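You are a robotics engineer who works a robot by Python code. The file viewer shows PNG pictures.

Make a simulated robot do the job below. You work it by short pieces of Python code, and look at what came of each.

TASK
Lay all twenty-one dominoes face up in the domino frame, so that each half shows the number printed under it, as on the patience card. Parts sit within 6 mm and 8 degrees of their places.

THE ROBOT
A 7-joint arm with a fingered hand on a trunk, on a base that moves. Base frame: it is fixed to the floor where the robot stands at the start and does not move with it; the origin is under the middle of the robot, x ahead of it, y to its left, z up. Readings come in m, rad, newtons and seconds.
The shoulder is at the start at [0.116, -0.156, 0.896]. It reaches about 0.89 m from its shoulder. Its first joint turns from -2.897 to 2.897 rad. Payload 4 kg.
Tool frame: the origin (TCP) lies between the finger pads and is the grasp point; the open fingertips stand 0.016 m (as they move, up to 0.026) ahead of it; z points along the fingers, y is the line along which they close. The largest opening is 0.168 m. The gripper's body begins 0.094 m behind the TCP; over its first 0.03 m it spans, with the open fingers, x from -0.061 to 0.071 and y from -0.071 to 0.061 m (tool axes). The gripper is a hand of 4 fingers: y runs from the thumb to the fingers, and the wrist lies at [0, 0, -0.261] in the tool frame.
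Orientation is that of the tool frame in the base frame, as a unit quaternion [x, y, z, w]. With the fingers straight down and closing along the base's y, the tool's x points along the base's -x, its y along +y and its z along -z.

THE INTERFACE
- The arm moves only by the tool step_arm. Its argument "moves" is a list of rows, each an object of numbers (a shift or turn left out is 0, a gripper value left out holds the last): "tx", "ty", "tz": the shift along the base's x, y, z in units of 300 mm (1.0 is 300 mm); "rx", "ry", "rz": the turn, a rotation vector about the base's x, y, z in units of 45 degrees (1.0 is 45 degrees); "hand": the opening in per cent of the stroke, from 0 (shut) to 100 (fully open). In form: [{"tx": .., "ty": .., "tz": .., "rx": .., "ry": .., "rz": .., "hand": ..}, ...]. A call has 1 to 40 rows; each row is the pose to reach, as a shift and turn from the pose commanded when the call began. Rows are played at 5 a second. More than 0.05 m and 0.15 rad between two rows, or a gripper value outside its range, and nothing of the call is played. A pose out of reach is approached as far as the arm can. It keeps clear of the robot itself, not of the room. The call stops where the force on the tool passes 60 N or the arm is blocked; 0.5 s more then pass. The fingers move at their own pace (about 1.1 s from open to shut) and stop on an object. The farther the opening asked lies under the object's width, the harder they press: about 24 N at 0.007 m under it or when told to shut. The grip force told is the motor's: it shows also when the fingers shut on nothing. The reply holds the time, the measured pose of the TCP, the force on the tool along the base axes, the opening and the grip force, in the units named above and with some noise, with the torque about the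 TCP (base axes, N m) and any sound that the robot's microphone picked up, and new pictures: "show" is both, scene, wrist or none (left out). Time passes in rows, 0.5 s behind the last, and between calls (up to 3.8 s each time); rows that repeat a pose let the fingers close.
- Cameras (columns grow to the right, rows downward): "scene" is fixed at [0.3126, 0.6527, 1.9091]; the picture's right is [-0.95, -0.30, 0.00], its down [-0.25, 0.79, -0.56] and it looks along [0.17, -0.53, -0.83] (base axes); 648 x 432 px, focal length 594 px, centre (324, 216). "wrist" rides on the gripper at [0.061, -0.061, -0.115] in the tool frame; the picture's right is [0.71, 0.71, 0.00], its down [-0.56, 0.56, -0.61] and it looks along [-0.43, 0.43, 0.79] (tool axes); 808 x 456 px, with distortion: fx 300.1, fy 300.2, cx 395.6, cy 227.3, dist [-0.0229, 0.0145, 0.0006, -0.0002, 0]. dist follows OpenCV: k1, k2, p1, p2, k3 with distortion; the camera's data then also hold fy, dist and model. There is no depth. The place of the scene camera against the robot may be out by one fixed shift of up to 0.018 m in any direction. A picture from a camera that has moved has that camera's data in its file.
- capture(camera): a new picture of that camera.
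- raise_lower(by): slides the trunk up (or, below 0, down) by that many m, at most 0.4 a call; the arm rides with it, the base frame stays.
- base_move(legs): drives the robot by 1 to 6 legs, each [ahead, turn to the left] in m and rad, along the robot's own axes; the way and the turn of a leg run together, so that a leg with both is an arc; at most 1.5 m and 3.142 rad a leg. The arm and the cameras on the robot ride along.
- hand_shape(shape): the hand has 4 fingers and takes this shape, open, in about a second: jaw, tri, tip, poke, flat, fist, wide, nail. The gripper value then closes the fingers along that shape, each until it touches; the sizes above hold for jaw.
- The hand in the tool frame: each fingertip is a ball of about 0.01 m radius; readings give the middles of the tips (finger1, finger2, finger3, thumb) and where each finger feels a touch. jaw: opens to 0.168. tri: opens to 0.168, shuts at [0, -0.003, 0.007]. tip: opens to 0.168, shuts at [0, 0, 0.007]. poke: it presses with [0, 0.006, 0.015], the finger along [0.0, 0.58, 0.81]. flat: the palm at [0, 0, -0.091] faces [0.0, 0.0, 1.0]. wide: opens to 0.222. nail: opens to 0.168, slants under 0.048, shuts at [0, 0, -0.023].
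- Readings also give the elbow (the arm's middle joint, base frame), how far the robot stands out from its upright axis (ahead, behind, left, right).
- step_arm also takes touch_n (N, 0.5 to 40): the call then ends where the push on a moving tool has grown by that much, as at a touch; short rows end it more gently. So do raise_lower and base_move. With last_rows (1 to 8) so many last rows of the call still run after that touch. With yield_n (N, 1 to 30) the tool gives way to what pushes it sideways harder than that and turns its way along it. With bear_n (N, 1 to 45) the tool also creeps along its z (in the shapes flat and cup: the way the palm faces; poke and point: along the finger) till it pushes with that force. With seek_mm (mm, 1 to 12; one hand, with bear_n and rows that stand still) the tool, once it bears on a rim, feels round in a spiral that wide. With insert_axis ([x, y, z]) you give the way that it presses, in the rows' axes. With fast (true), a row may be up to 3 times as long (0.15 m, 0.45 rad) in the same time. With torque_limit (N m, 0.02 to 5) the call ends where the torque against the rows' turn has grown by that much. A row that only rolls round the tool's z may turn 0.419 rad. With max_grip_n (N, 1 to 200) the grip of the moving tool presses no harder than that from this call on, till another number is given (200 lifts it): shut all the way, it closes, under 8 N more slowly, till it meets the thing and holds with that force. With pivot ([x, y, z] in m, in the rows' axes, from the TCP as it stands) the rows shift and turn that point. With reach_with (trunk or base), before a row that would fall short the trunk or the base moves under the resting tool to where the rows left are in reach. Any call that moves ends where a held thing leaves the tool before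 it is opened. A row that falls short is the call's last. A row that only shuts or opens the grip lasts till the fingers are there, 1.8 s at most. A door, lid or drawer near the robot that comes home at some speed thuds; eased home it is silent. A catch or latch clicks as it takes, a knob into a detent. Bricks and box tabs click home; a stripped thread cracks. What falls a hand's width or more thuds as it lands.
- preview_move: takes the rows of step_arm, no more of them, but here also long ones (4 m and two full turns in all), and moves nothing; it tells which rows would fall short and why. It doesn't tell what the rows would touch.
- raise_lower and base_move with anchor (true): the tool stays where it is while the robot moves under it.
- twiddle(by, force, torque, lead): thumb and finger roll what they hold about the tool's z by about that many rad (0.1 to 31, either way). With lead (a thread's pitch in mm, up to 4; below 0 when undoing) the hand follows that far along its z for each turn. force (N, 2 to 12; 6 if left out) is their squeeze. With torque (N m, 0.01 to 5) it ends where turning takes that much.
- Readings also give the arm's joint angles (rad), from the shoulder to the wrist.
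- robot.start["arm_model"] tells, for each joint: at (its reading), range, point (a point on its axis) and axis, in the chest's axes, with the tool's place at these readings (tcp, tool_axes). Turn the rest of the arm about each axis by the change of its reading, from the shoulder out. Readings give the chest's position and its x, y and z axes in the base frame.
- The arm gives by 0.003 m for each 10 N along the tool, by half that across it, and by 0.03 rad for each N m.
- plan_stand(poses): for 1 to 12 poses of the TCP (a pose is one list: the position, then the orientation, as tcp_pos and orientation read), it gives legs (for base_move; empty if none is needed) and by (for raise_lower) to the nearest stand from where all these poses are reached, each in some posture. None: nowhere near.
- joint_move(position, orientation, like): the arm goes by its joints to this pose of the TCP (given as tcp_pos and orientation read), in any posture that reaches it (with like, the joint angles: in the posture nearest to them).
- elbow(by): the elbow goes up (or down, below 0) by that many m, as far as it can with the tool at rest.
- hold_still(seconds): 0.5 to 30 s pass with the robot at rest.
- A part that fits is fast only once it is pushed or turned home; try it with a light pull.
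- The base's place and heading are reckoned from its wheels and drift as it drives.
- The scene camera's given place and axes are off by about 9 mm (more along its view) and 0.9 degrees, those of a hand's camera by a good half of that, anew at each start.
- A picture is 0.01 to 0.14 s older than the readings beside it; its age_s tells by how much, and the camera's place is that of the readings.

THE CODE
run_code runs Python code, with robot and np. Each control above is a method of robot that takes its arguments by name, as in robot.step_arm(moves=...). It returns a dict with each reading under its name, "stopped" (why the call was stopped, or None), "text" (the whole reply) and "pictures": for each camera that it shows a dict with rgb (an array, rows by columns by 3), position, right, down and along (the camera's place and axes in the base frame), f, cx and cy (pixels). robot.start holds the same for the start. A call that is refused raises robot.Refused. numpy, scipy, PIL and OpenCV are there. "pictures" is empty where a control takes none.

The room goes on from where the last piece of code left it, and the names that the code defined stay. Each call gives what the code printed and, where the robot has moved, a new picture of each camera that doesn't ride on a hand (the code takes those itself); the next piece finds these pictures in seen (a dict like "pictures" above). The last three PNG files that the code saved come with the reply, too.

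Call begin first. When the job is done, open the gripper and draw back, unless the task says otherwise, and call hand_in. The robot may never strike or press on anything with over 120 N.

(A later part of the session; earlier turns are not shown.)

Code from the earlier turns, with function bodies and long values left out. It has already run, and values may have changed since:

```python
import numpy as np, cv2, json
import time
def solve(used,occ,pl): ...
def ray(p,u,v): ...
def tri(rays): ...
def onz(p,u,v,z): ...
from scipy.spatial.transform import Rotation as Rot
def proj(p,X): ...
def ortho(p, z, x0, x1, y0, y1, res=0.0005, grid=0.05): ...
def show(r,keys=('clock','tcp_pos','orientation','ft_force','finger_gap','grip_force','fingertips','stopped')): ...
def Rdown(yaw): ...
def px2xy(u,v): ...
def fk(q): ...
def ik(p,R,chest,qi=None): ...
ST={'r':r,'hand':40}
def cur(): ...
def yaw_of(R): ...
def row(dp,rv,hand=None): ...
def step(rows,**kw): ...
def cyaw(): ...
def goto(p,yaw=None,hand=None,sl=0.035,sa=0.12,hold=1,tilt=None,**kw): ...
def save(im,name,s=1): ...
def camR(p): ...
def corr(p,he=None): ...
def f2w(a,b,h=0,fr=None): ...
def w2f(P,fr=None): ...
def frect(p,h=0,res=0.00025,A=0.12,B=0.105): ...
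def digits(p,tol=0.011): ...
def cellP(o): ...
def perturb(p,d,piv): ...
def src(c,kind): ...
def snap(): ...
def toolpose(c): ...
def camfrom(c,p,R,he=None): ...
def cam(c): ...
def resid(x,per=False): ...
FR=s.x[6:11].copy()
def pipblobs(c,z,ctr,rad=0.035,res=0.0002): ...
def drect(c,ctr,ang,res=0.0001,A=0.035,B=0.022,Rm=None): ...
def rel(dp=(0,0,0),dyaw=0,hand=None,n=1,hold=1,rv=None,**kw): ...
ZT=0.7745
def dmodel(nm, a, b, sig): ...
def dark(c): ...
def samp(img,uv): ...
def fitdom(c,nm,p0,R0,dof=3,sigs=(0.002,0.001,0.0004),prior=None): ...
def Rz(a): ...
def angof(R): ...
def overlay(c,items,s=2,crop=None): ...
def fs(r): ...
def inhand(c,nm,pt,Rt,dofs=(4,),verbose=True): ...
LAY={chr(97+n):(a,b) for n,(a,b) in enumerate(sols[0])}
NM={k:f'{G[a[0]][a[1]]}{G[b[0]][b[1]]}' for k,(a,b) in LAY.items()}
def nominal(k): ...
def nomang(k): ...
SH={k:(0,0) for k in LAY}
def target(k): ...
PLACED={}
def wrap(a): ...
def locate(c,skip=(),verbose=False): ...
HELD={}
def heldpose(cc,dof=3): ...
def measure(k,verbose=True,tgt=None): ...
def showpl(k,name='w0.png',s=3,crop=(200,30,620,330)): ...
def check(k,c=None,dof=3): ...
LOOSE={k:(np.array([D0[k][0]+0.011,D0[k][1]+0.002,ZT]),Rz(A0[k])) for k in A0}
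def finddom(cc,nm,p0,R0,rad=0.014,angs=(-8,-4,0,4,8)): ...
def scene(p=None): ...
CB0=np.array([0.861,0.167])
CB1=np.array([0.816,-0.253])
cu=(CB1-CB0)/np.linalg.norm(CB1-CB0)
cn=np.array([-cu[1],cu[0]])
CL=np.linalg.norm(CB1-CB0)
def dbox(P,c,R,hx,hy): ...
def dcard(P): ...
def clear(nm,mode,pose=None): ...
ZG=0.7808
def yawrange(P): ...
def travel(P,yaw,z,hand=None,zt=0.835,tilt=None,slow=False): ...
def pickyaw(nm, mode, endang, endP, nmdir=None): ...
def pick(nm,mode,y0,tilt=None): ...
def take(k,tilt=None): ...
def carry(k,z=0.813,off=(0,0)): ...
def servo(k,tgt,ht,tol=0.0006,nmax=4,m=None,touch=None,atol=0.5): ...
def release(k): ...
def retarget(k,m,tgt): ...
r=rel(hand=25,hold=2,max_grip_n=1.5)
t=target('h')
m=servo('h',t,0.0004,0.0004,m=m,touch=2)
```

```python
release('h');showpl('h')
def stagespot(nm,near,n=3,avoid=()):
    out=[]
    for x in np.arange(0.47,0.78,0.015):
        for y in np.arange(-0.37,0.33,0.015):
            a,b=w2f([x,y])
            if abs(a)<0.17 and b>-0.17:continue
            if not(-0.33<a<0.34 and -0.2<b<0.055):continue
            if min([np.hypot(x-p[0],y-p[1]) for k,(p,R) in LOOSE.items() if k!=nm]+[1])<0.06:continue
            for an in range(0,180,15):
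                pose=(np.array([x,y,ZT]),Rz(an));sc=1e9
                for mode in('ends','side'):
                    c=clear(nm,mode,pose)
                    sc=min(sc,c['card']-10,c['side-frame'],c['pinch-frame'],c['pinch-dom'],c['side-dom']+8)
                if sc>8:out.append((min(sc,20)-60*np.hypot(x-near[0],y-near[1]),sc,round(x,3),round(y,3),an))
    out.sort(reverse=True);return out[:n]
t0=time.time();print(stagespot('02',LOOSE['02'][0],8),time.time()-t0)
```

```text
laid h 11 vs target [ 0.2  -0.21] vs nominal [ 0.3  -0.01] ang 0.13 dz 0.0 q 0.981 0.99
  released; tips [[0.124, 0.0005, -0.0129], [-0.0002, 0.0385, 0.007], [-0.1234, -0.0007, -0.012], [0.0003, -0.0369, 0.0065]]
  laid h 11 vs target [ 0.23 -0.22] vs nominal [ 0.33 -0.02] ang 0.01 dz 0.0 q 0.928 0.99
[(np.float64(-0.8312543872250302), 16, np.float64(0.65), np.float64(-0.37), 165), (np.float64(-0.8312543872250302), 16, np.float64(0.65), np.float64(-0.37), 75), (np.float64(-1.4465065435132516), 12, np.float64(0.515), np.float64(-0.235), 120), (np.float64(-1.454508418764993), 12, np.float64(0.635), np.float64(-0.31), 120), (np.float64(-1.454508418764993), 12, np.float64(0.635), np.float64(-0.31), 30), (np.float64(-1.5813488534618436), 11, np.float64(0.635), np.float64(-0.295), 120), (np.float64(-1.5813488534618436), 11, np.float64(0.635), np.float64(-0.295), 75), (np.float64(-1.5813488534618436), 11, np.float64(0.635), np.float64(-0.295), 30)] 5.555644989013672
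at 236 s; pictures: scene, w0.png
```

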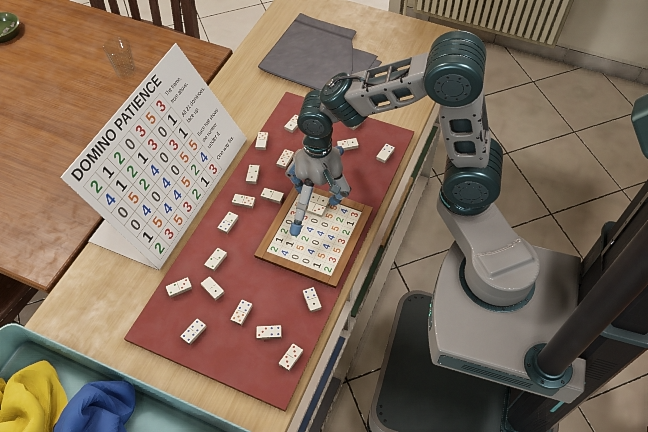

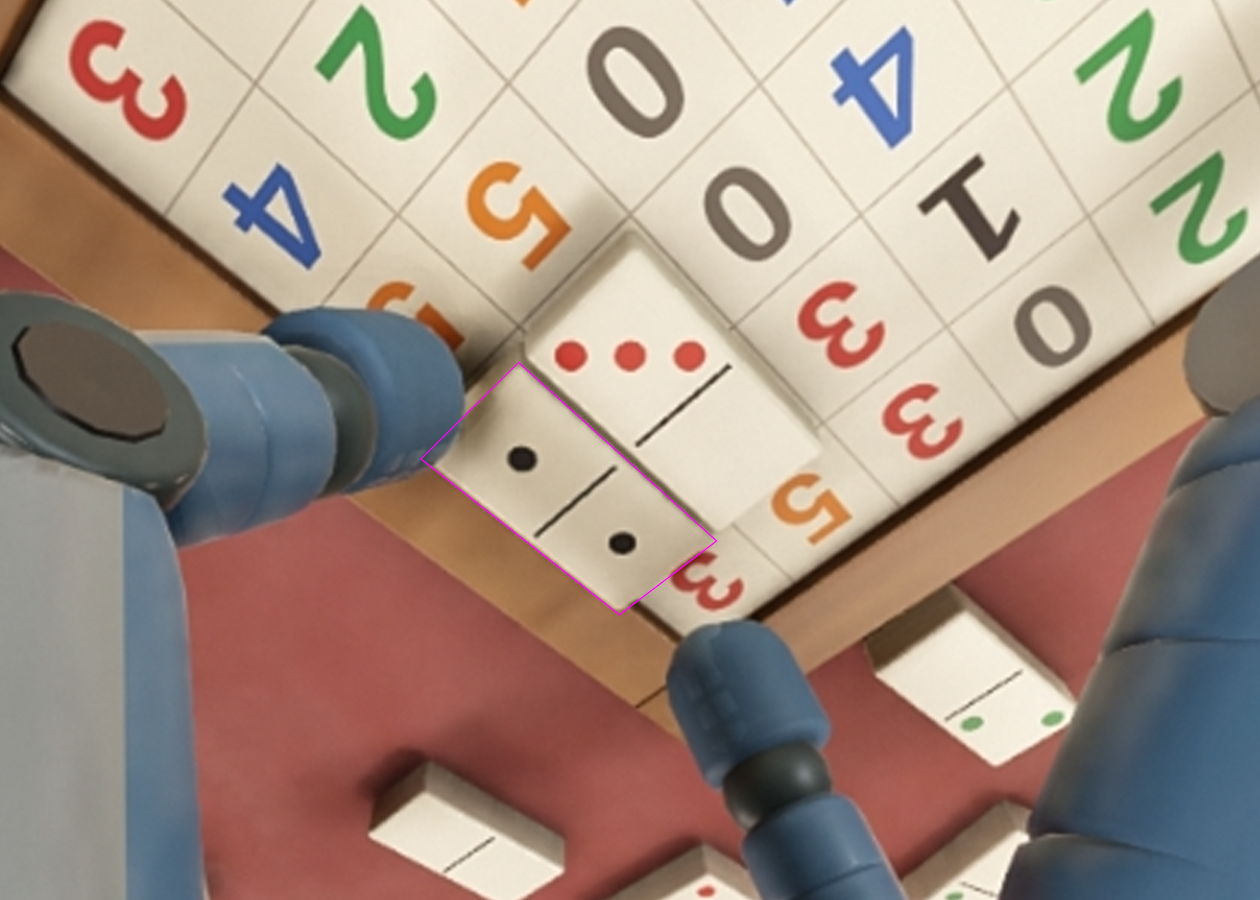

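```python
GF=1.5
def pick(nm,mode,y0,tilt=None,gf=None):
    p,R=LOOSE[nm];op=36.5 if mode=='ends' else 21.5
    print('pick',nm,mode,clear(nm,mode))
    Rt=(Rot.from_rotvec(tilt if tilt is not None else [0,0,0])*Rdown(y0)).as_matrix()
    off=Rt@np.array([0,0,0.0065]);off[2]=0
    r=travel(p-off,y0,0.808,hand=op,tilt=tilt)
    def look(v=False):
        c=snap();cc=cam(c);ST['cc']=cc
        pf,Rf,q,vis=fitdom(cc,nm,LOOSE[nm][0],LOOSE[nm][1],3,sigs=(0.0015,0.0008,0.0004))
        assert q>0.8 and np.linalg.norm(pf-LOOSE[nm][0])<0.006,(q,vis,pf)
        LOOSE[nm]=(pf,Rf)
        ty=np.degrees(np.arctan2(cc['tR'][1,1],cc['tR'][0,1]))
        da=(angof(Rf)+(0 if mode=='ends' else 90)-ty+90)%180-90
        d=pf-off-cc['tp']
        if v:print('  look',np.round(d*1000,2),round(da,2),'q',round(q,3),round(vis,2))
        return d,da,cc
    d,da,cc=look()
    rel([d[0],d[1],0.7945-cc['tp'][2]],da,n=2,hold=1)
    r=rel([0,0,-0.010],n=4,hold=2,touch_n=3);assert not r['stopped']
    d,da,cc=look()
    r=rel([d[0],d[1],ZG-cc['tp'][2]],da if abs(da)>0.5 else 0,n=2,hold=2)
    d,da,cc=look()
    if np.hypot(*d[:2])>0.0009 or abs(cc['tp'][2]-ZG)>0.0007:
        r=rel([d[0]*.8,d[1]*.8,(ZG-cc['tp'][2])*.8],n=1,hold=2);d,da,cc=look()
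    if ST['r'].get('touch'):print('  touch before closing',ST['r']['touch'])
    r=rel(hand=25 if mode=='ends' else 10,hold=8,max_grip_n=gf or GF)
    d,da,cc=look(True);pf,Rf=LOOSE[nm];r=ST['r']
    if not(r.get('touch') and r['touch'][1] and r['touch'][3]) or r['touch'][0] or r['touch'][2]:fs(r)
    assert r.get('touch') and r['touch'][1] and r['touch'][3]
    HELD.update(nm=nm,pt=cc['tR'].T@(pf-cc['tp']),Rt=cc['tR'].T@Rf,mode=mode)
    r=rel([0,0,0.022],n=4,hold=1);c=snap();cc=cam(c);ST['cc']=cc
    p2,R2,q,vis=heldpose(cc);ST['hp']=(p2,R2)
    dd=cc['tR'].T@(p2-cc['tp'])-HELD['pt'];print('  lifted: inhand',np.round(HELD['pt']*1000,2),'change',np.round(dd*1000,2),'q',round(q,3),'gap',c['gap'],'F',ST['r']['grip_force'],'side z',c['tips'][0][2],c['tips'][2][2])
    assert q>0.8 and np.linalg.norm(dd)<0.002
    del LOOSE[nm]
def setdown(P,ea,y1):
    Rtool=Rot.from_matrix(Rz(ea)@HELD['Rt'].T);y=y1+wrap(yaw_of(Rtool)-y1)
    T=(Rtool*Rdown(y).inv()).as_rotvec()
    if np.linalg.norm(T)<0.02:T=None
    P=np.array([P[0],P[1],ZT]);tp=P-Rtool.as_matrix()@HELD['pt']
    travel(tp,y,tp[2]+0.008,tilt=T)
    c=snap();cc=cam(c);p,R,q,vis=heldpose(cc);assert q>0.8
    r=rel([0,0,-(p[2]-ZT)+0.0002],n=5,hold=2,touch_n=2)
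    nm=HELD['nm'];rel(hand=35 if HELD['mode']=='ends' else 20,hold=3);HELD.clear()
    c=snap();cc=cam(c);ST['cc']=cc
    p,R,q,vis=fitdom(cc,nm,P,Rz(ea),3);print('  set down',nm,np.round(p,4),round(angof(R),1),round(q,3));assert q>0.8
    LOOSE[nm]=(p,R);rel([0,0,0.024],n=3,hold=0)
def stage(nm,P,an,tilt=None,gf=None):
    a=angof(LOOSE[nm][1]);ea=a+(an-a+90)%180-90
    y0,y1,ea=pickyaw(nm,'side',ea,P)
    pick(nm,'side',y0,tilt,gf);im=overlay(ST['cc'],[(nm,*ST['hp'],(0,255,0))],2,(200,30,620,330))
    setdown(P,ea,y1)
    save(np.hstack([im,overlay(ST['cc'],[(nm,*LOOSE[nm],(0,255,0))],2,(200,30,620,330))]),'w0.png')
stage('02',(0.65,-0.37),165,tilt=0.095*LOOSE['02'][1][:,1],gf=1.3)
```

```text
pick 02 side {'card': 22, 'side-frame': -39, 'side-placed': -12, 'pinch-frame': 24, 'pinch-dom': 23, 'side-dom': 28}
  look [ 0.39  1.78 -6.16] 0.05 q 0.979 0.97
  lifted: inhand [-0.27  1.79  6.16] change [ 0.02 -0.03  0.  ] q 0.978 gap 0.0221 F 1.6 side z -0.0097 -0.0082
  set down 02 [ 0.648  -0.3698  0.7745] -14.9 0.98
at 261 s; pictures: scene, w0.png
```

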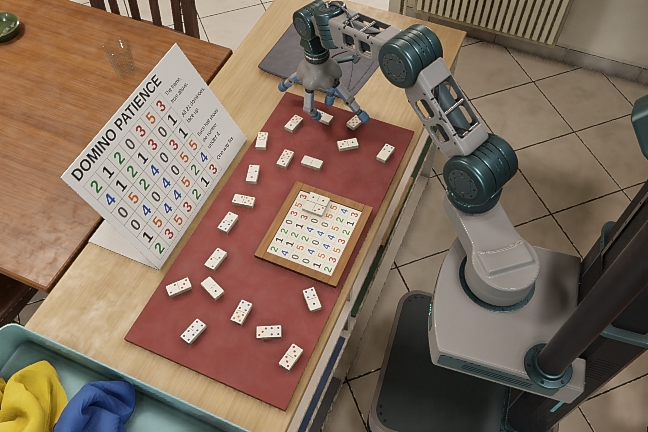

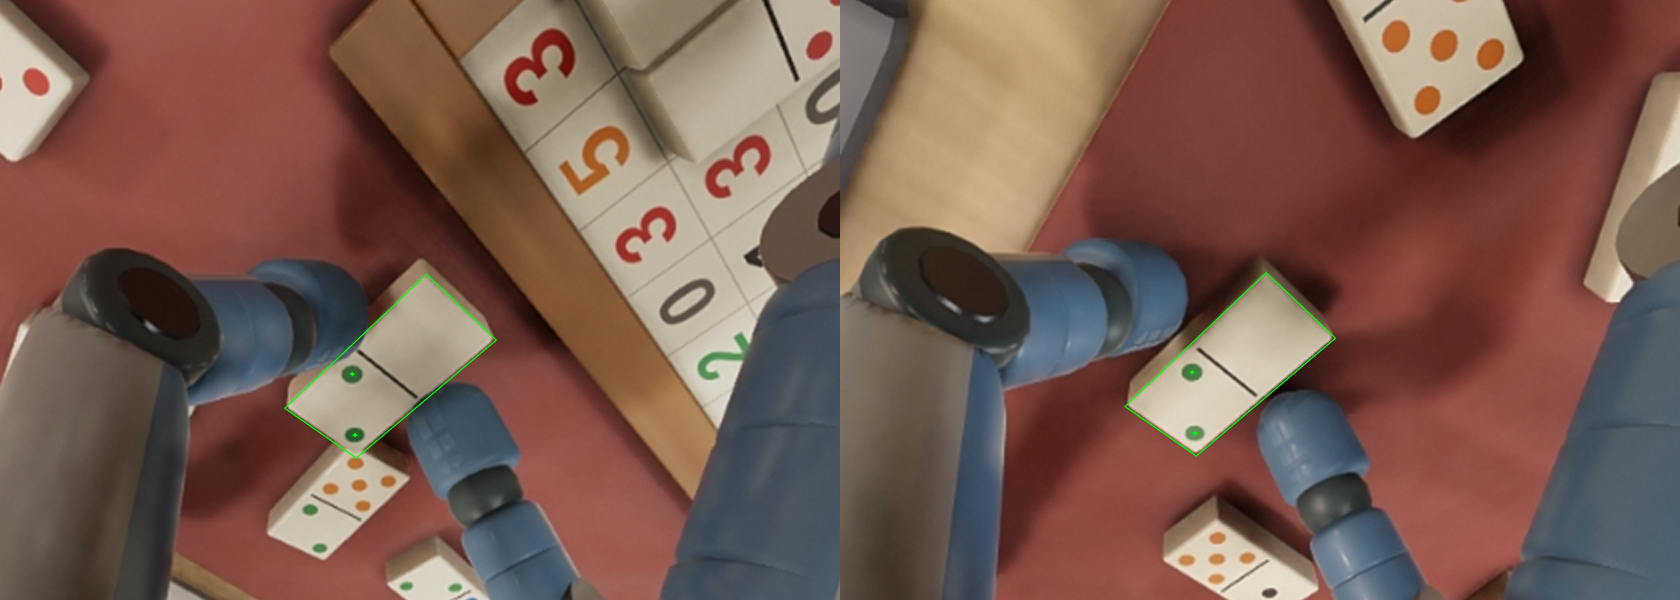

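```python
def lay1(k,off):
    off=np.array(off)/1000
    carry(k,off=off);t=target(k)+off;m=measure(k,True,t)
    m=servo(k,t,0.0145,0.0008,m=m)
    m=servo(k,t,0.006,0.0008,nmax=1,m=m,touch=2.5)
    assert m[2]<0.0075,'stopped high'
    t=target(k)
    return servo(k,t,0.0055,0.0006,m=retarget(k,m,t))
SH['n']=(0.6,0.0)
take('n');m=lay1('n',(0,2))
r=rel([m[0][0]*.5,m[0][1]*.5,-0.005],n=8,hold=0,touch_n=1.5);fs(r);m=measure('n');fs(ST['r']);showpl('n')
```

```text
pick 55 ends {'card': 217, 'side-frame': 217, 'side-placed': 231, 'pinch-frame': 195, 'pinch-dom': 25, 'side-dom': 1}
  look [ 0.27  0.46 -6.4 ] 0.43 q 0.982 0.95
  lifted: inhand [-0.07  0.55  6.4 ] change [ 0. -0.  0.] q 0.982 gap 0.0471 F 1.4 side z -0.0098 -0.0089
  locate: digits 19 doms  corr [ 0.1   0.18  0.52 -0.57 -0.02  0.18] rms 0.19
  n err a,b mm [-0.23 -1.42] ang -0.01 h 21.3 q 0.979 0.99 inhand [-0.13  0.56  6.4 ] side z -0.0098 -0.0089
   h 14.4 err [ 0.4  -0.28] ang -0.01 q 0.98 slip [-0.06  0.  ] F [0.02, -0.34, -0.35]
   h 6.4 err [0.53 0.  ] ang -0.03 q 0.98 slip [-0.05  0.  ] F [-0.1, 0.02, -0.15]
   h 5.3 err [-0.23  0.17] ang -0.02 q 0.981 slip [-0.05  0.  ] F [0.08, -0.1, -0.27]
STOPPED stopped in row 6: the force on the tool changed by as much as was asked; the commanded pose now lies on the row's line, as far along as the tool got
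285.6 gap 0.0471 F 1.1 [[0.1212, -0.0002, -0.0098], [0.0, 0.0344, 0.0074], [-0.1199, -0.0002, -0.0089], [0.0002, -0.0321, 0.0062]] [None, [0.0004, 0.0261, 0.0083], None, [0.0004, -0.0261, 0.0107]] [-0.5, -0.2, 0.0]
  locate: digits 19 doms gh corr [ 0.24  0.54  0.08 -0.4   0.9   0.66] rms 0.19
  n err a,b mm [ 1.02 -0.73] ang 0.06 h 2.5 q 0.978 0.99 inhand [-0.16  0.66  6.4 ] side z -0.0098 -0.0089
286.2 gap 0.0471 F 0.9 [[0.1212, -0.0002, -0.0098], [0.0, 0.0344, 0.0074], [-0.1199, -0.0002, -0.0089], [0.0002, -0.0321, 0.0062]] [None, [-0.0003, 0.0249, 0.0081], None, [-0.0004, -0.0258, 0.009]] [0.2, 0.0, 0.8]
at 286 s; pictures: scene, w0.png
```

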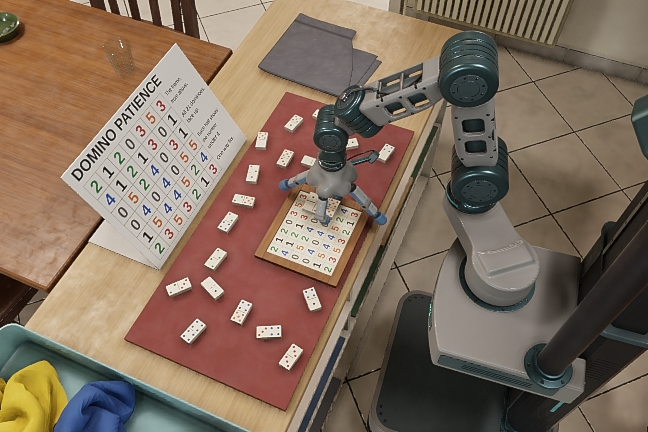

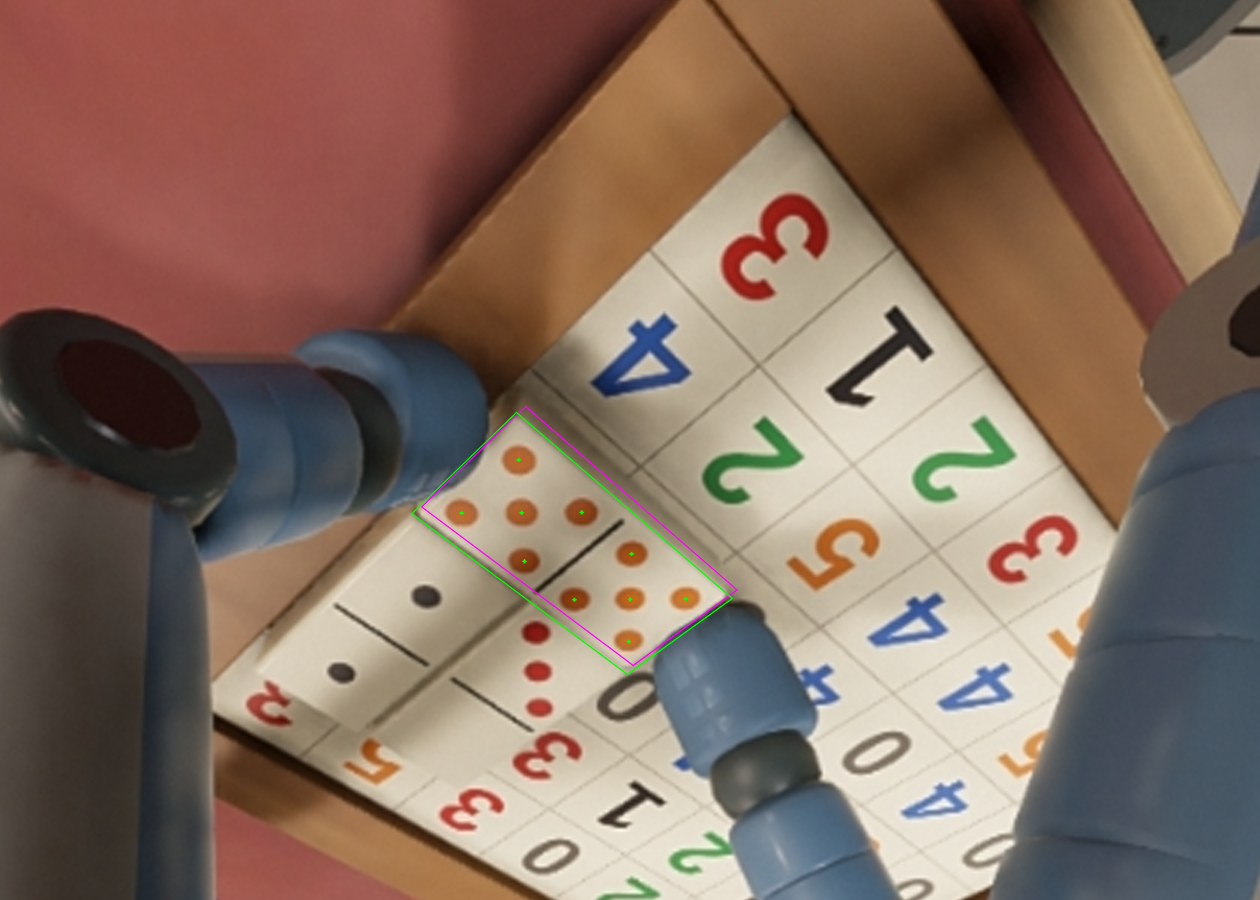

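```python
m=servo('n',target('n'),0.0032,0.0005,m=m,nmax=5);fs(ST['r'])
release('n');showpl('n')
```

```text
h 3.4 err [-0.18 -0.15] ang 0.05 q 0.978 slip [-0.08  0.09] F [-0.1, 0.17, 0.0]
287.3 gap 0.0471 F 1.2 [[0.1212, -0.0002, -0.0098], [0.0, 0.0344, 0.0074], [-0.1199, -0.0002, -0.0089], [0.0002, -0.0321, 0.0062]] [None, [-0.0001, 0.0254, 0.0079], None, [-0.0003, -0.024, 0.0068]] [-0.2, -0.3, 0.1]
  laid n 55 vs target [-0.16  0.66] vs nominal [0.44 0.66] ang 0.03 dz 0.0 q 0.985 1.0
  released; tips [[0.124, 0.0003, -0.0119], [0.0005, 0.0383, 0.0075], [-0.1237, -0.0001, -0.0122], [0.0003, -0.0367, 0.0067]]
  laid n 55 vs target [-0.17  0.68] vs nominal [0.43 0.68] ang 0.1 dz 0.0 q 0.989 1.0
at 291 s; pictures: scene, w0.png
```

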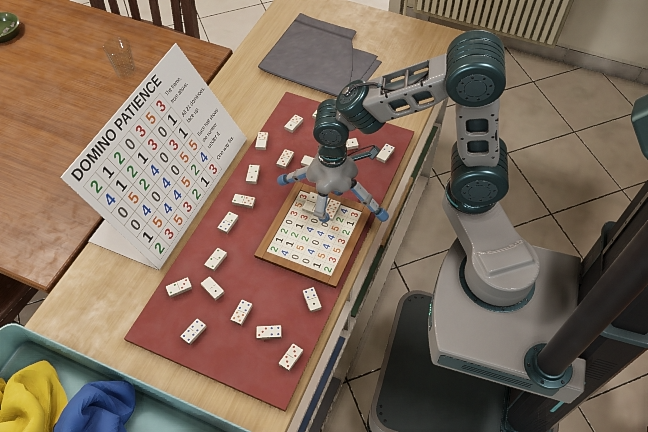

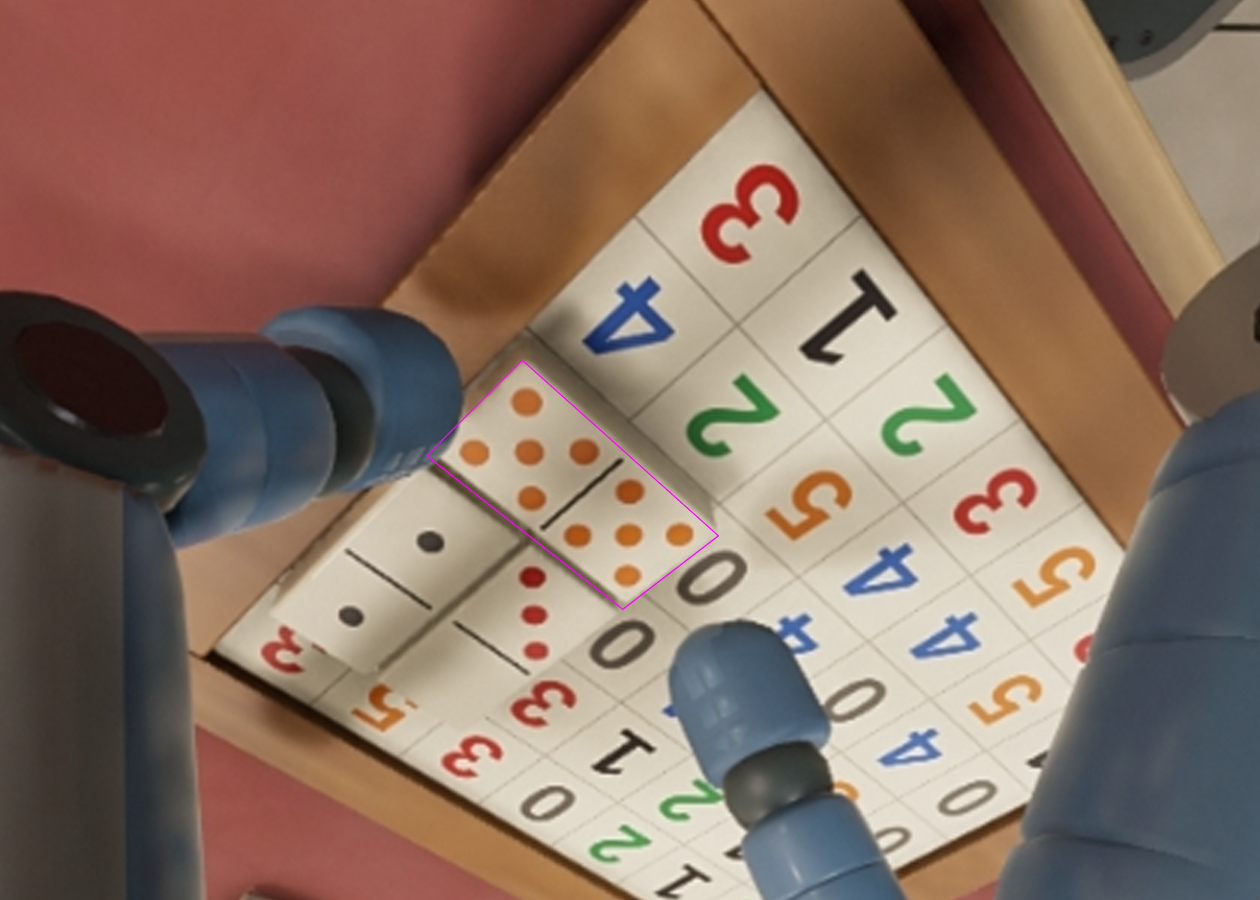

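```python
sp=stagespot('24',LOOSE['24'][0],6);print(sp,clear('24','side'))
stage('24',sp[0][2:4],sp[0][4])
```

```text
[(np.float64(-0.05513081132499664), 9, np.float64(0.68), np.float64(0.14), 0), (np.float64(-1.3011855425953343), 17, np.float64(0.635), np.float64(0.29), 150), (np.float64(-2.4848639592282424), 17, np.float64(0.65), np.float64(-0.295), 45), (np.float64(-4.3264242901811905), 16, np.float64(0.59), np.float64(0.305), 150), (np.float64(-4.788688593493816), 16, np.float64(0.575), np.float64(0.305), 150), (np.float64(-7.301185542595334), 11, np.float64(0.635), np.float64(0.29), 165)] {'card': 44, 'side-frame': 97, 'side-placed': 125, 'pinch-frame': 57, 'pinch-dom': 40, 'side-dom': -5}
pick 24 side {'card': 44, 'side-frame': 97, 'side-placed': 125, 'pinch-frame': 57, 'pinch-dom': 40, 'side-dom': -5}
  look [-0.25 -0.88 -5.71] 0.27 q 0.97 0.88
  lifted: inhand [0.91 0.11 5.71] change [ 0.01  0.   -0.  ] q 0.968 gap 0.0235 F 1.5 side z -0.009 -0.0074
  set down 24 [0.6813 0.1399 0.7745] -0.1 0.963
at 317 s; pictures: scene, w0.png
```

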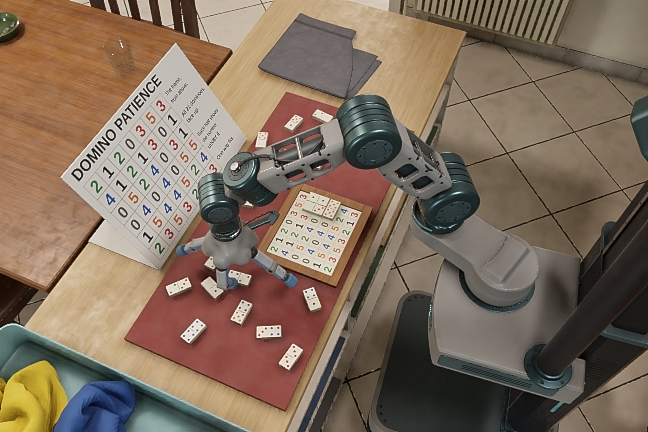

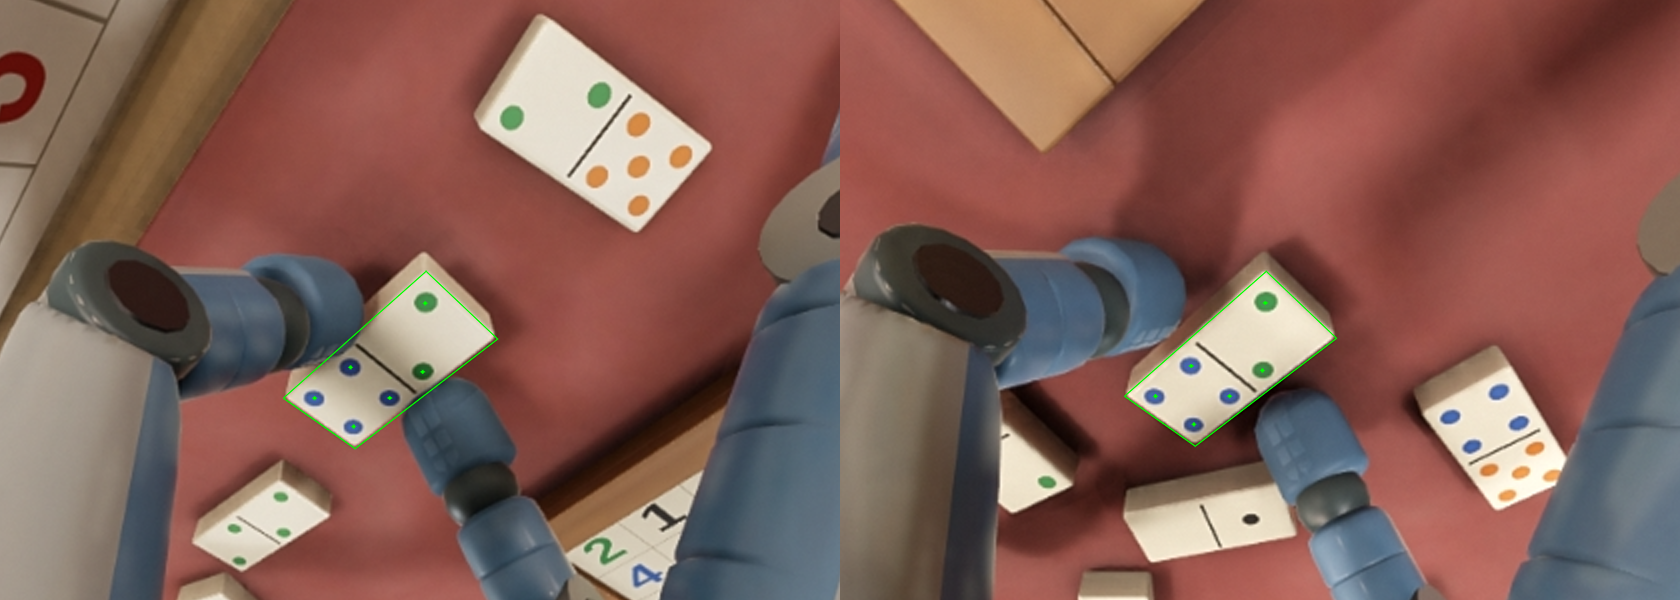

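```python
def finish(k,m,rim=None,tol=0.0005):
    t=target(k)
    if rim is not None:
        u=f2w(*rim)-f2w(0,0);ax=np.cross(u,[0,0,1])
        rel(np.r_[-u[:2]*0.0,0],rv=ax*np.radians(3.0),n=2,hold=2)
        t=t-np.array(rim)*0.00063
        m=servo(k,t,0.0055,0.0006,nmax=3);hf=0.0017
    else: hf=0.0004
    m=servo(k,t,hf,tol,m=m,touch=2,nmax=1)
    if m[2]>hf+0.0012:print('  HIGH');return m
    m=servo(k,t,hf+0.0002,tol,m=m,nmax=4)
    print('  before release: touch',ST['r'].get('touch'),'F',ST['r']['mean force'])
    return m
SH['s']=(0.5,0.0)
take('s');m=lay1('s',(0,2));m=finish('s',m,(1,0));showpl('s')
```

```text
pick 24 ends {'card': 112, 'side-frame': 27, 'side-placed': 103, 'pinch-frame': 48, 'pinch-dom': 8, 'side-dom': 12}
  look [ 0.57 -0.5  -6.08] -0.02 q 0.972 0.91
  lifted: inhand [ 0.49 -0.56  6.08] change [ 0.  0. -0.] q 0.971 gap 0.0476 F 1.7 side z -0.0093 -0.0073
  locate: digits 19 doms gh corr [-0.21 -0.25  0.16 -0.47 -0.1  -1.1 ] rms 0.24
  s err a,b mm [1.54 0.79] ang -0.18 h 22.4 q 0.963 0.99 inhand [ 0.48 -0.58  6.08] side z -0.0093 -0.0073
   h 14.1 err [-0.64 -1.07] ang -0.19 q 0.964 slip [-0.01 -0.02] F [-0.27, 0.12, 0.09]
   h 14.9 err [-0.23 -0.2 ] ang -0.19 q 0.964 slip [-0.01 -0.02] F [-0.07, -0.1, -0.15]
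   h 6.3 err [-0.1  -0.11] ang -0.17 q 0.966 slip [-0.   -0.02] F [-0.1, 0.09, -0.47]
   h 4.5 err [0.32 0.17] ang -0.16 q 0.967 slip [ 0.   -0.02] F [-0.02, -0.08, -0.39]
   h 5.4 err [0.33 0.14] ang -0.15 q 0.967 slip [ 0.   -0.02] F [-0.22, 0.23, -0.03]
   h 5.5 err [-0.4  -0.36] ang -0.21 q 0.97 slip [ 0.01 -0.01] F [-0.11, -0.13, -0.3]
   h 2.4 err [-0.27  0.43] ang -0.2 q 0.97 slip [ 0.01 -0.  ] F [0.23, -0.05, -0.07]
   h 2.4 err [-0.26  0.43] ang -0.2 q 0.97 slip [ 0.01 -0.  ] F [-0.09, -0.42, -0.39]
   h 1.0 err [-0.56 -0.03] ang -0.17 q 0.97 slip [-0.02  0.16] F [0.52, 0.2, 1.01]
   h 1.8 err [-0.54 -0.02] ang -0.18 q 0.972 slip [-0.02  0.14] F [0.3, -0.28, -0.47]
   h 1.7 err [ 0.42 -0.44] ang -0.15 q 0.971 slip [-0.02  0.14] F [-0.27, -0.3, -0.2]
  before release: touch [None, [0.0, 0.0251, 0.0068], None, [0.0001, -0.0249, 0.0065]] F [-0.27, -0.3, -0.2]
at 353 s; pictures: scene, w0.png
```

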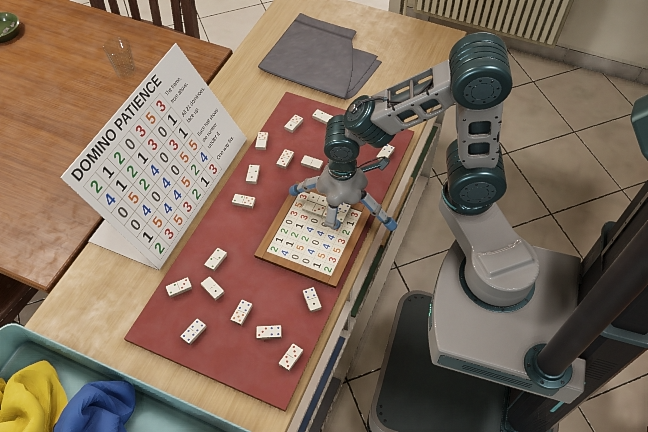

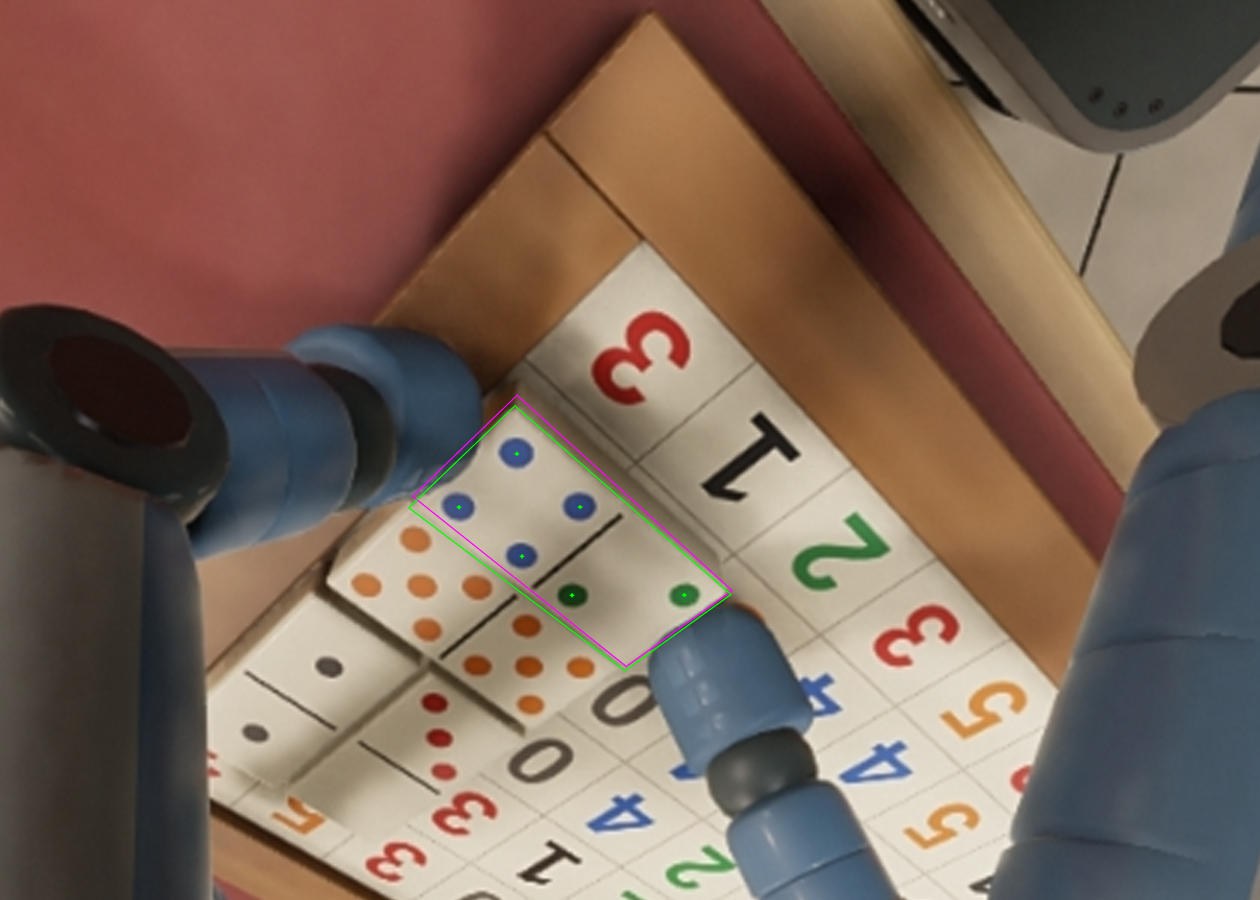

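```python
release('s')
def slot(k):
    # free room (mm) from the nominal place: left,right,up,down
    a,b=LAY[k];n=nominal(k)*1000;hx,hy=(25,12.5) if a[0]==b[0] else (12.5,25)
    L=[n[0]-hx+92.0,92.0-n[0]-hx,n[1]-hy+78.9,78.9-n[1]-hy];W=['rim']*4
    for j,(p,R) in PLACED.items():
        if j==k:continue
        C=np.array([w2f(p+R@np.array([x,y,0]))*1000 for x in(-.025,.025) for y in(-.0125,.0125)]);lo,hi=C.min(0),C.max(0)
        if hi[1]>n[1]-hy+4 and lo[1]<n[1]+hy-4:
            i,v=(0,n[0]-hx-hi[0]) if hi[0]<n[0] else (1,lo[0]-n[0]-hx)
            if v<L[i]:L[i]=v;W[i]=j
        if hi[0]>n[0]-hx+4 and lo[0]<n[0]+hx-4:
            i,v=(2,n[1]-hy-hi[1]) if hi[1]<n[1] else (3,lo[1]-n[1]-hy)
            if v<L[i]:L[i]=v;W[i]=j
    print('slot',k,dict(zip('LRUD',zip(np.round(L,1).tolist(),W))));return L
L=slot('u')
SH['u']=(0.5,(L[3]-L[2])/2)
take('u');m=lay1('u',(0,1.8));m=finish('u',m,(1,0));showpl('u')
```

```text
laid s 24 vs target [ 0.16 -0.43] vs nominal [ 0.66 -0.43] ang 0.01 dz 0.0 q 0.974 1.0
  released; tips [[0.1245, 0.0, -0.0127], [0.0004, 0.0367, 0.007], [-0.1235, 0.0001, -0.0124], [-0.0003, -0.037, 0.007]]
  laid s 24 vs target [ 0.16 -0.45] vs nominal [ 0.66 -0.45] ang -0.0 dz 0.0 q 0.977 0.98
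slot u {'L': (132.4, 'rim'), 'R': (1.6, 'rim'), 'U': (1.6, 's'), 'D': (1.0, 'rim')}
pick 13 ends {'card': 192, 'side-frame': 72, 'side-placed': 73, 'pinch-frame': 126, 'pinch-dom': 42, 'side-dom': 10}
  look [ 0.01 -0.7  -6.78] 0.37 q 0.986 0.95
  lifted: inhand [-0.62 -0.34  6.78] change [ 0.03 -0.02  0.  ] q 0.985 gap 0.0459 F 1.3 side z -0.0081 -0.0074
  locate: digits 6 doms hns corr [ 0.41  0.66  0.92  0.7  -0.03 -0.36] rms 0.63
  u err a,b mm [0.82 0.99] ang -0.45 h 22.1 q 0.982 0.96 inhand [-0.45 -0.44  6.78] side z -0.0081 -0.0074
   h 14.8 err [ 0.26 -0.07] ang -0.0 q 0.982 slip [ 0.18 -0.1 ] F [-0.04, 0.03, -0.03]
   h 6.0 err [-0.12 -0.39] ang 0.03 q 0.981 slip [ 0.19 -0.1 ] F [0.14, -0.02, -0.32]
   h 4.9 err [0.39 0.1 ] ang -0.01 q 0.982 slip [ 0.2 -0.1] F [0.28, -0.07, 0.03]
   h 4.3 err [ 0.11 -0.11] ang -0.01 q 0.983 slip [ 0.21 -0.13] F [-0.08, 0.11, -0.33]
   h 5.6 err [ 0.1  -0.11] ang -0.02 q 0.983 slip [ 0.21 -0.13] F [0.08, -0.59, -0.19]
   h 1.7 err [-0.48  0.94] ang 0.09 q 0.983 slip [ 0.2 -0.1] F [-0.49, 0.08, 0.02]
   h 2.6 err [0.44 0.5 ] ang 0.02 q 0.982 slip [ 0.21 -0.11] F [0.07, -0.01, -0.39]
   h 1.5 err [ 0.1  -0.38] ang 0.21 q 0.984 slip [ 0.17 -0.06] F [-0.13, 0.0, -0.07]
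  before release: touch [None, [-0.0002, 0.0252, 0.0075], None, [-0.0005, -0.0256, 0.0091]] F [-0.13, 0.0, -0.07]
at 391 s; pictures: scene, w0.png
```

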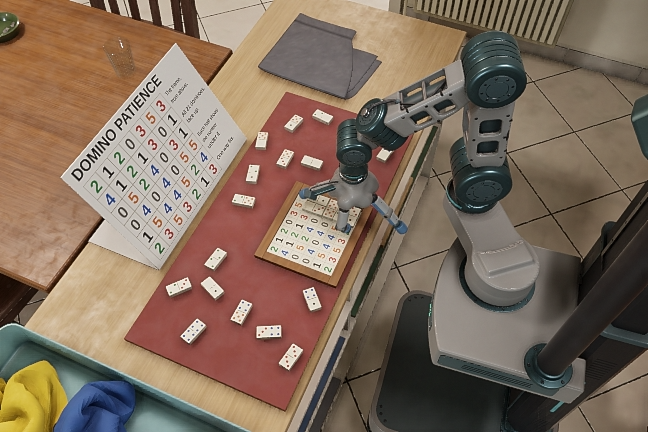

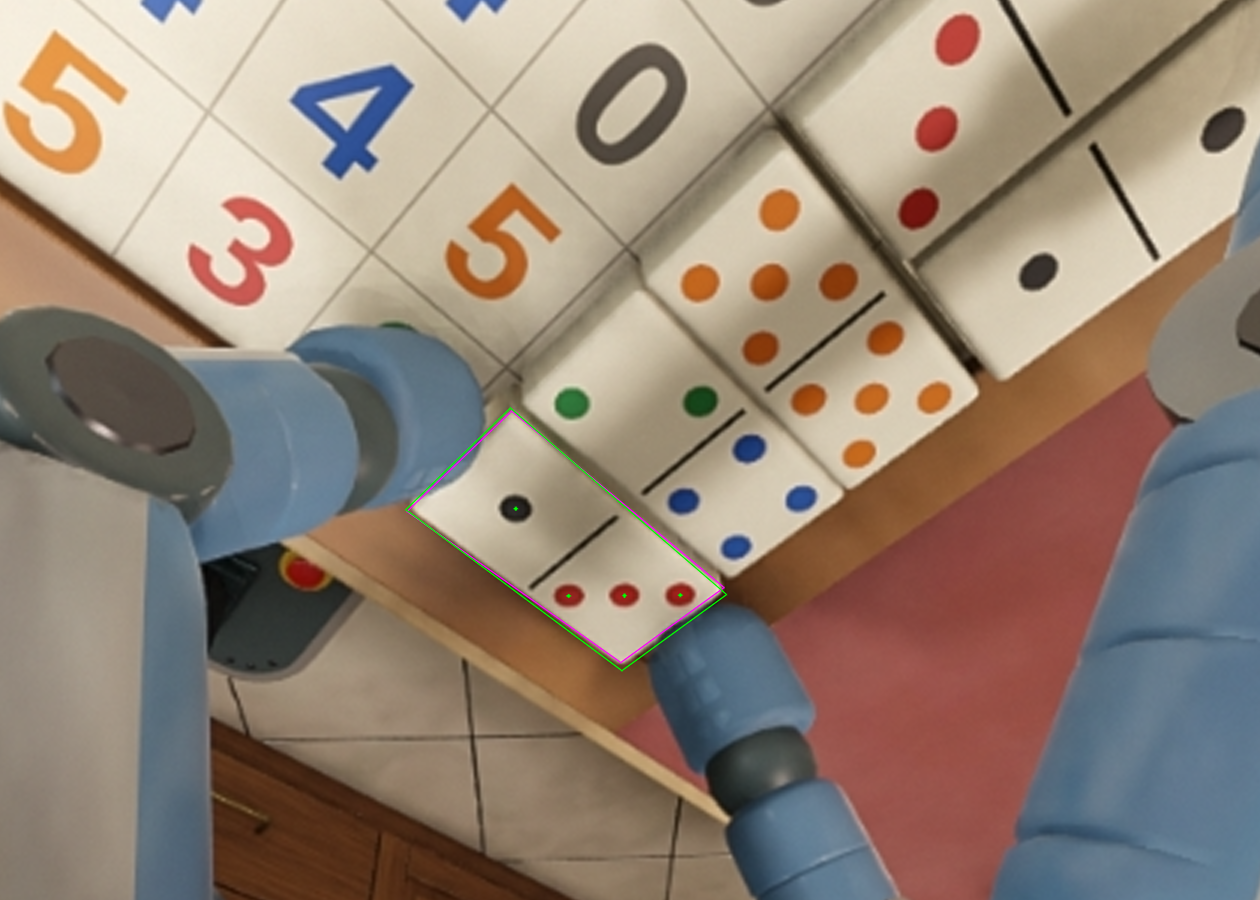

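```python
release('u')
sp=stagespot('35',LOOSE['35'][0],6);print(sp,clear('35','side'))
stage('35',sp[0][2:4],sp[0][4])
```

```text
laid u 13 vs target [ 0.02 -0.15] vs nominal [ 0.52 -0.47] ang 0.06 dz 0.0 q 0.986 0.97
  released; tips [[0.1239, -0.0003, -0.013], [-0.0006, 0.0377, 0.007], [-0.1242, 0.0007, -0.0122], [0.0004, -0.0376, 0.0073]]
  laid u 13 vs target [ 0.01 -0.11] vs nominal [ 0.51 -0.43] ang 0.02 dz 0.0 q 0.988 0.97
[(np.float64(13.088410750744366), 22, np.float64(0.62), np.float64(-0.295), 45), (np.float64(13.088410750744366), 21, np.float64(0.62), np.float64(-0.295), 135), (np.float64(11.639051680825448), 18, np.float64(0.635), np.float64(-0.295), 135), (np.float64(11.639051680825448), 18, np.float64(0.635), np.float64(-0.295), 45), (np.float64(11.191489127510026), 20, np.float64(0.56), np.float64(-0.265), 150), (np.float64(11.136662243689845), 13, np.float64(0.71), np.float64(-0.235), 45)] {'card': 78, 'side-frame': 66, 'side-placed': 94, 'pinch-frame': 53, 'pinch-dom': 2, 'side-dom': 5}
pick 35 side {'card': 78, 'side-frame': 66, 'side-placed': 94, 'pinch-frame': 53, 'pinch-dom': 2, 'side-dom': 5}
  look [-0.35 -0.3  -6.46] -0.19 q 0.973 0.95
  lifted: inhand [-0.31 -0.33  6.46] change [ 0.08 -0.14 -0.  ] q 0.976 gap 0.0224 F 1.2 side z -0.0082 -0.008
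  set down 35 [ 0.6207 -0.294   0.7745] -135.1 0.988
at 420 s; pictures: scene, w0.png
```

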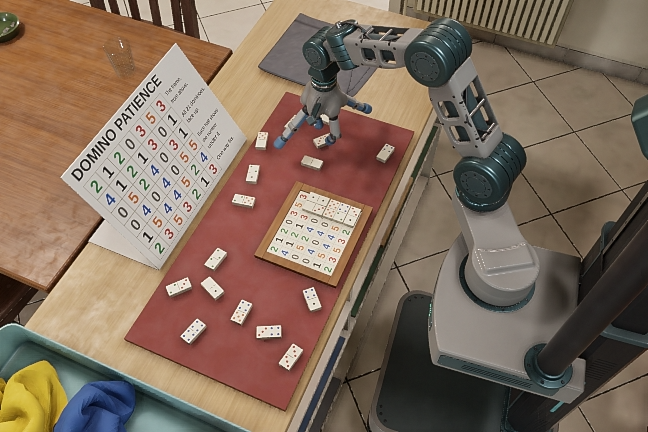

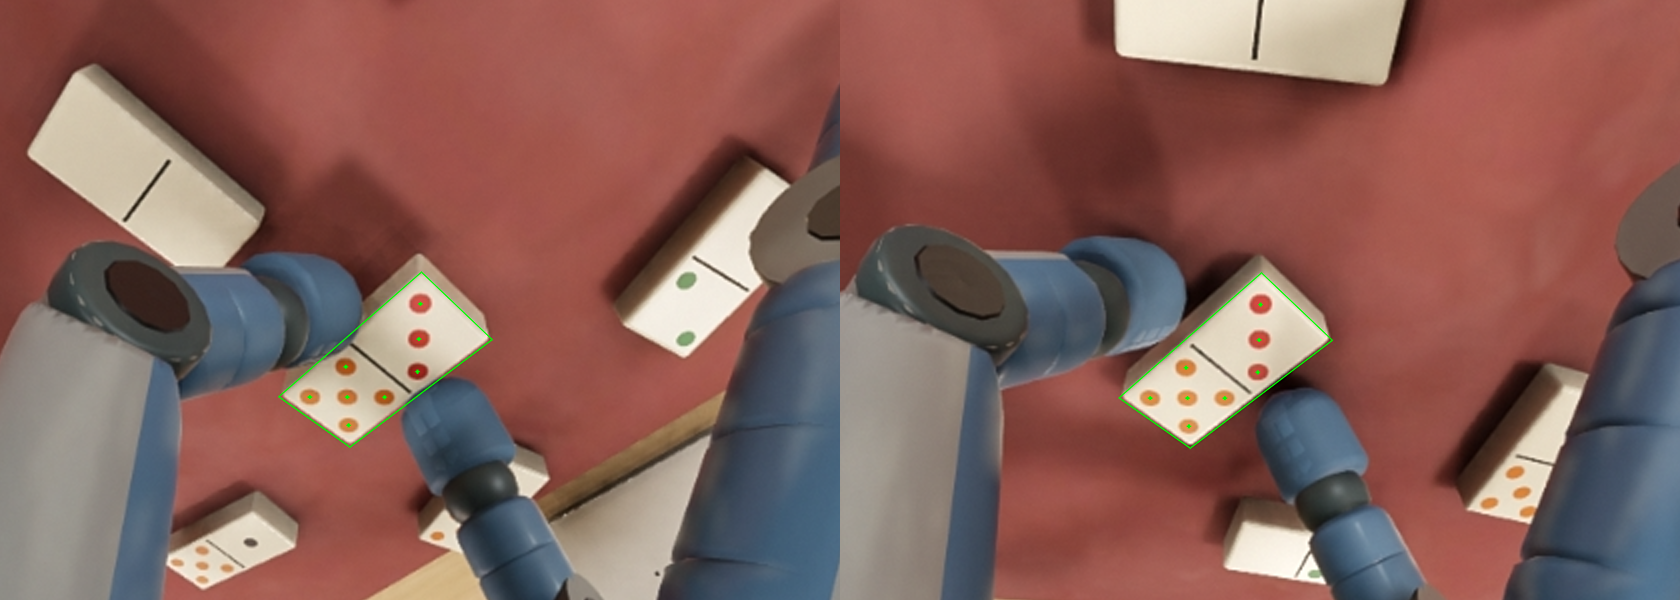

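```python
L=slot('e');SH['e']=(0.5,(L[3]-L[2])/2)
take('e');m=lay1('e',(0,-1.8));m=finish('e',m,(1,0));showpl('e')
```

```text
slot e {'L': (132.4, 'rim'), 'R': (1.6, 'rim'), 'U': (1.0, 'rim'), 'D': (1.7, 'h')}
pick 35 ends {'card': 142, 'side-frame': 82, 'side-placed': 83, 'pinch-frame': 109, 'pinch-dom': 25, 'side-dom': 13}
  look [ 0.62  0.28 -6.37] -0.09 q 0.986 0.97
  lifted: inhand [-0.27  0.63  6.37] change [ 0. -0.  0.] q 0.986 gap 0.0467 F 1.8 side z -0.0104 -0.0106
  locate: digits 12 doms n corr [-0.26  0.5   0.93  0.77 -0.51  0.01] rms 0.1
  e err a,b mm [ 0.36 -0.42] ang -0.16 h 22.2 q 0.98 0.99 inhand [-0.25  0.66  6.37] side z -0.0104 -0.0106
   h 15.1 err [-0.87 -0.04] ang -0.16 q 0.981 slip [0.02 0.03] F [0.18, 0.05, -0.01]
   h 14.1 err [ 0.05 -0.52] ang -0.15 q 0.981 slip [0.02 0.03] F [-0.11, -0.06, -0.35]
   h 6.1 err [-0.12 -0.75] ang -0.16 q 0.981 slip [0.02 0.03] F [0.36, -0.25, 0.24]
   h 5.2 err [-0.17  0.35] ang -0.15 q 0.981 slip [0.02 0.03] F [0.09, 0.14, -0.17]
   h 5.5 err [0.87 0.48] ang -0.19 q 0.98 slip [0.03 0.02] F [-0.01, -0.08, -0.05]
   h 5.2 err [ 0.49 -0.42] ang -0.16 q 0.981 slip [0.03 0.02] F [-0.12, -0.45, -0.29]
   h 6.1 err [-0.43 -0.08] ang -0.19 q 0.98 slip [0.03 0.02] F [0.01, -0.05, -0.41]
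   h 1.5 err [-0.33 -0.34] ang -0.18 q 0.981 slip [0.03 0.02] F [0.1, 0.16, 0.3]
  before release: touch [None, [-0.0012, 0.0248, 0.0074], None, [0.0, -0.025, 0.0067]] F [0.1, 0.16, 0.3]
at 454 s; pictures: scene, w0.png
```

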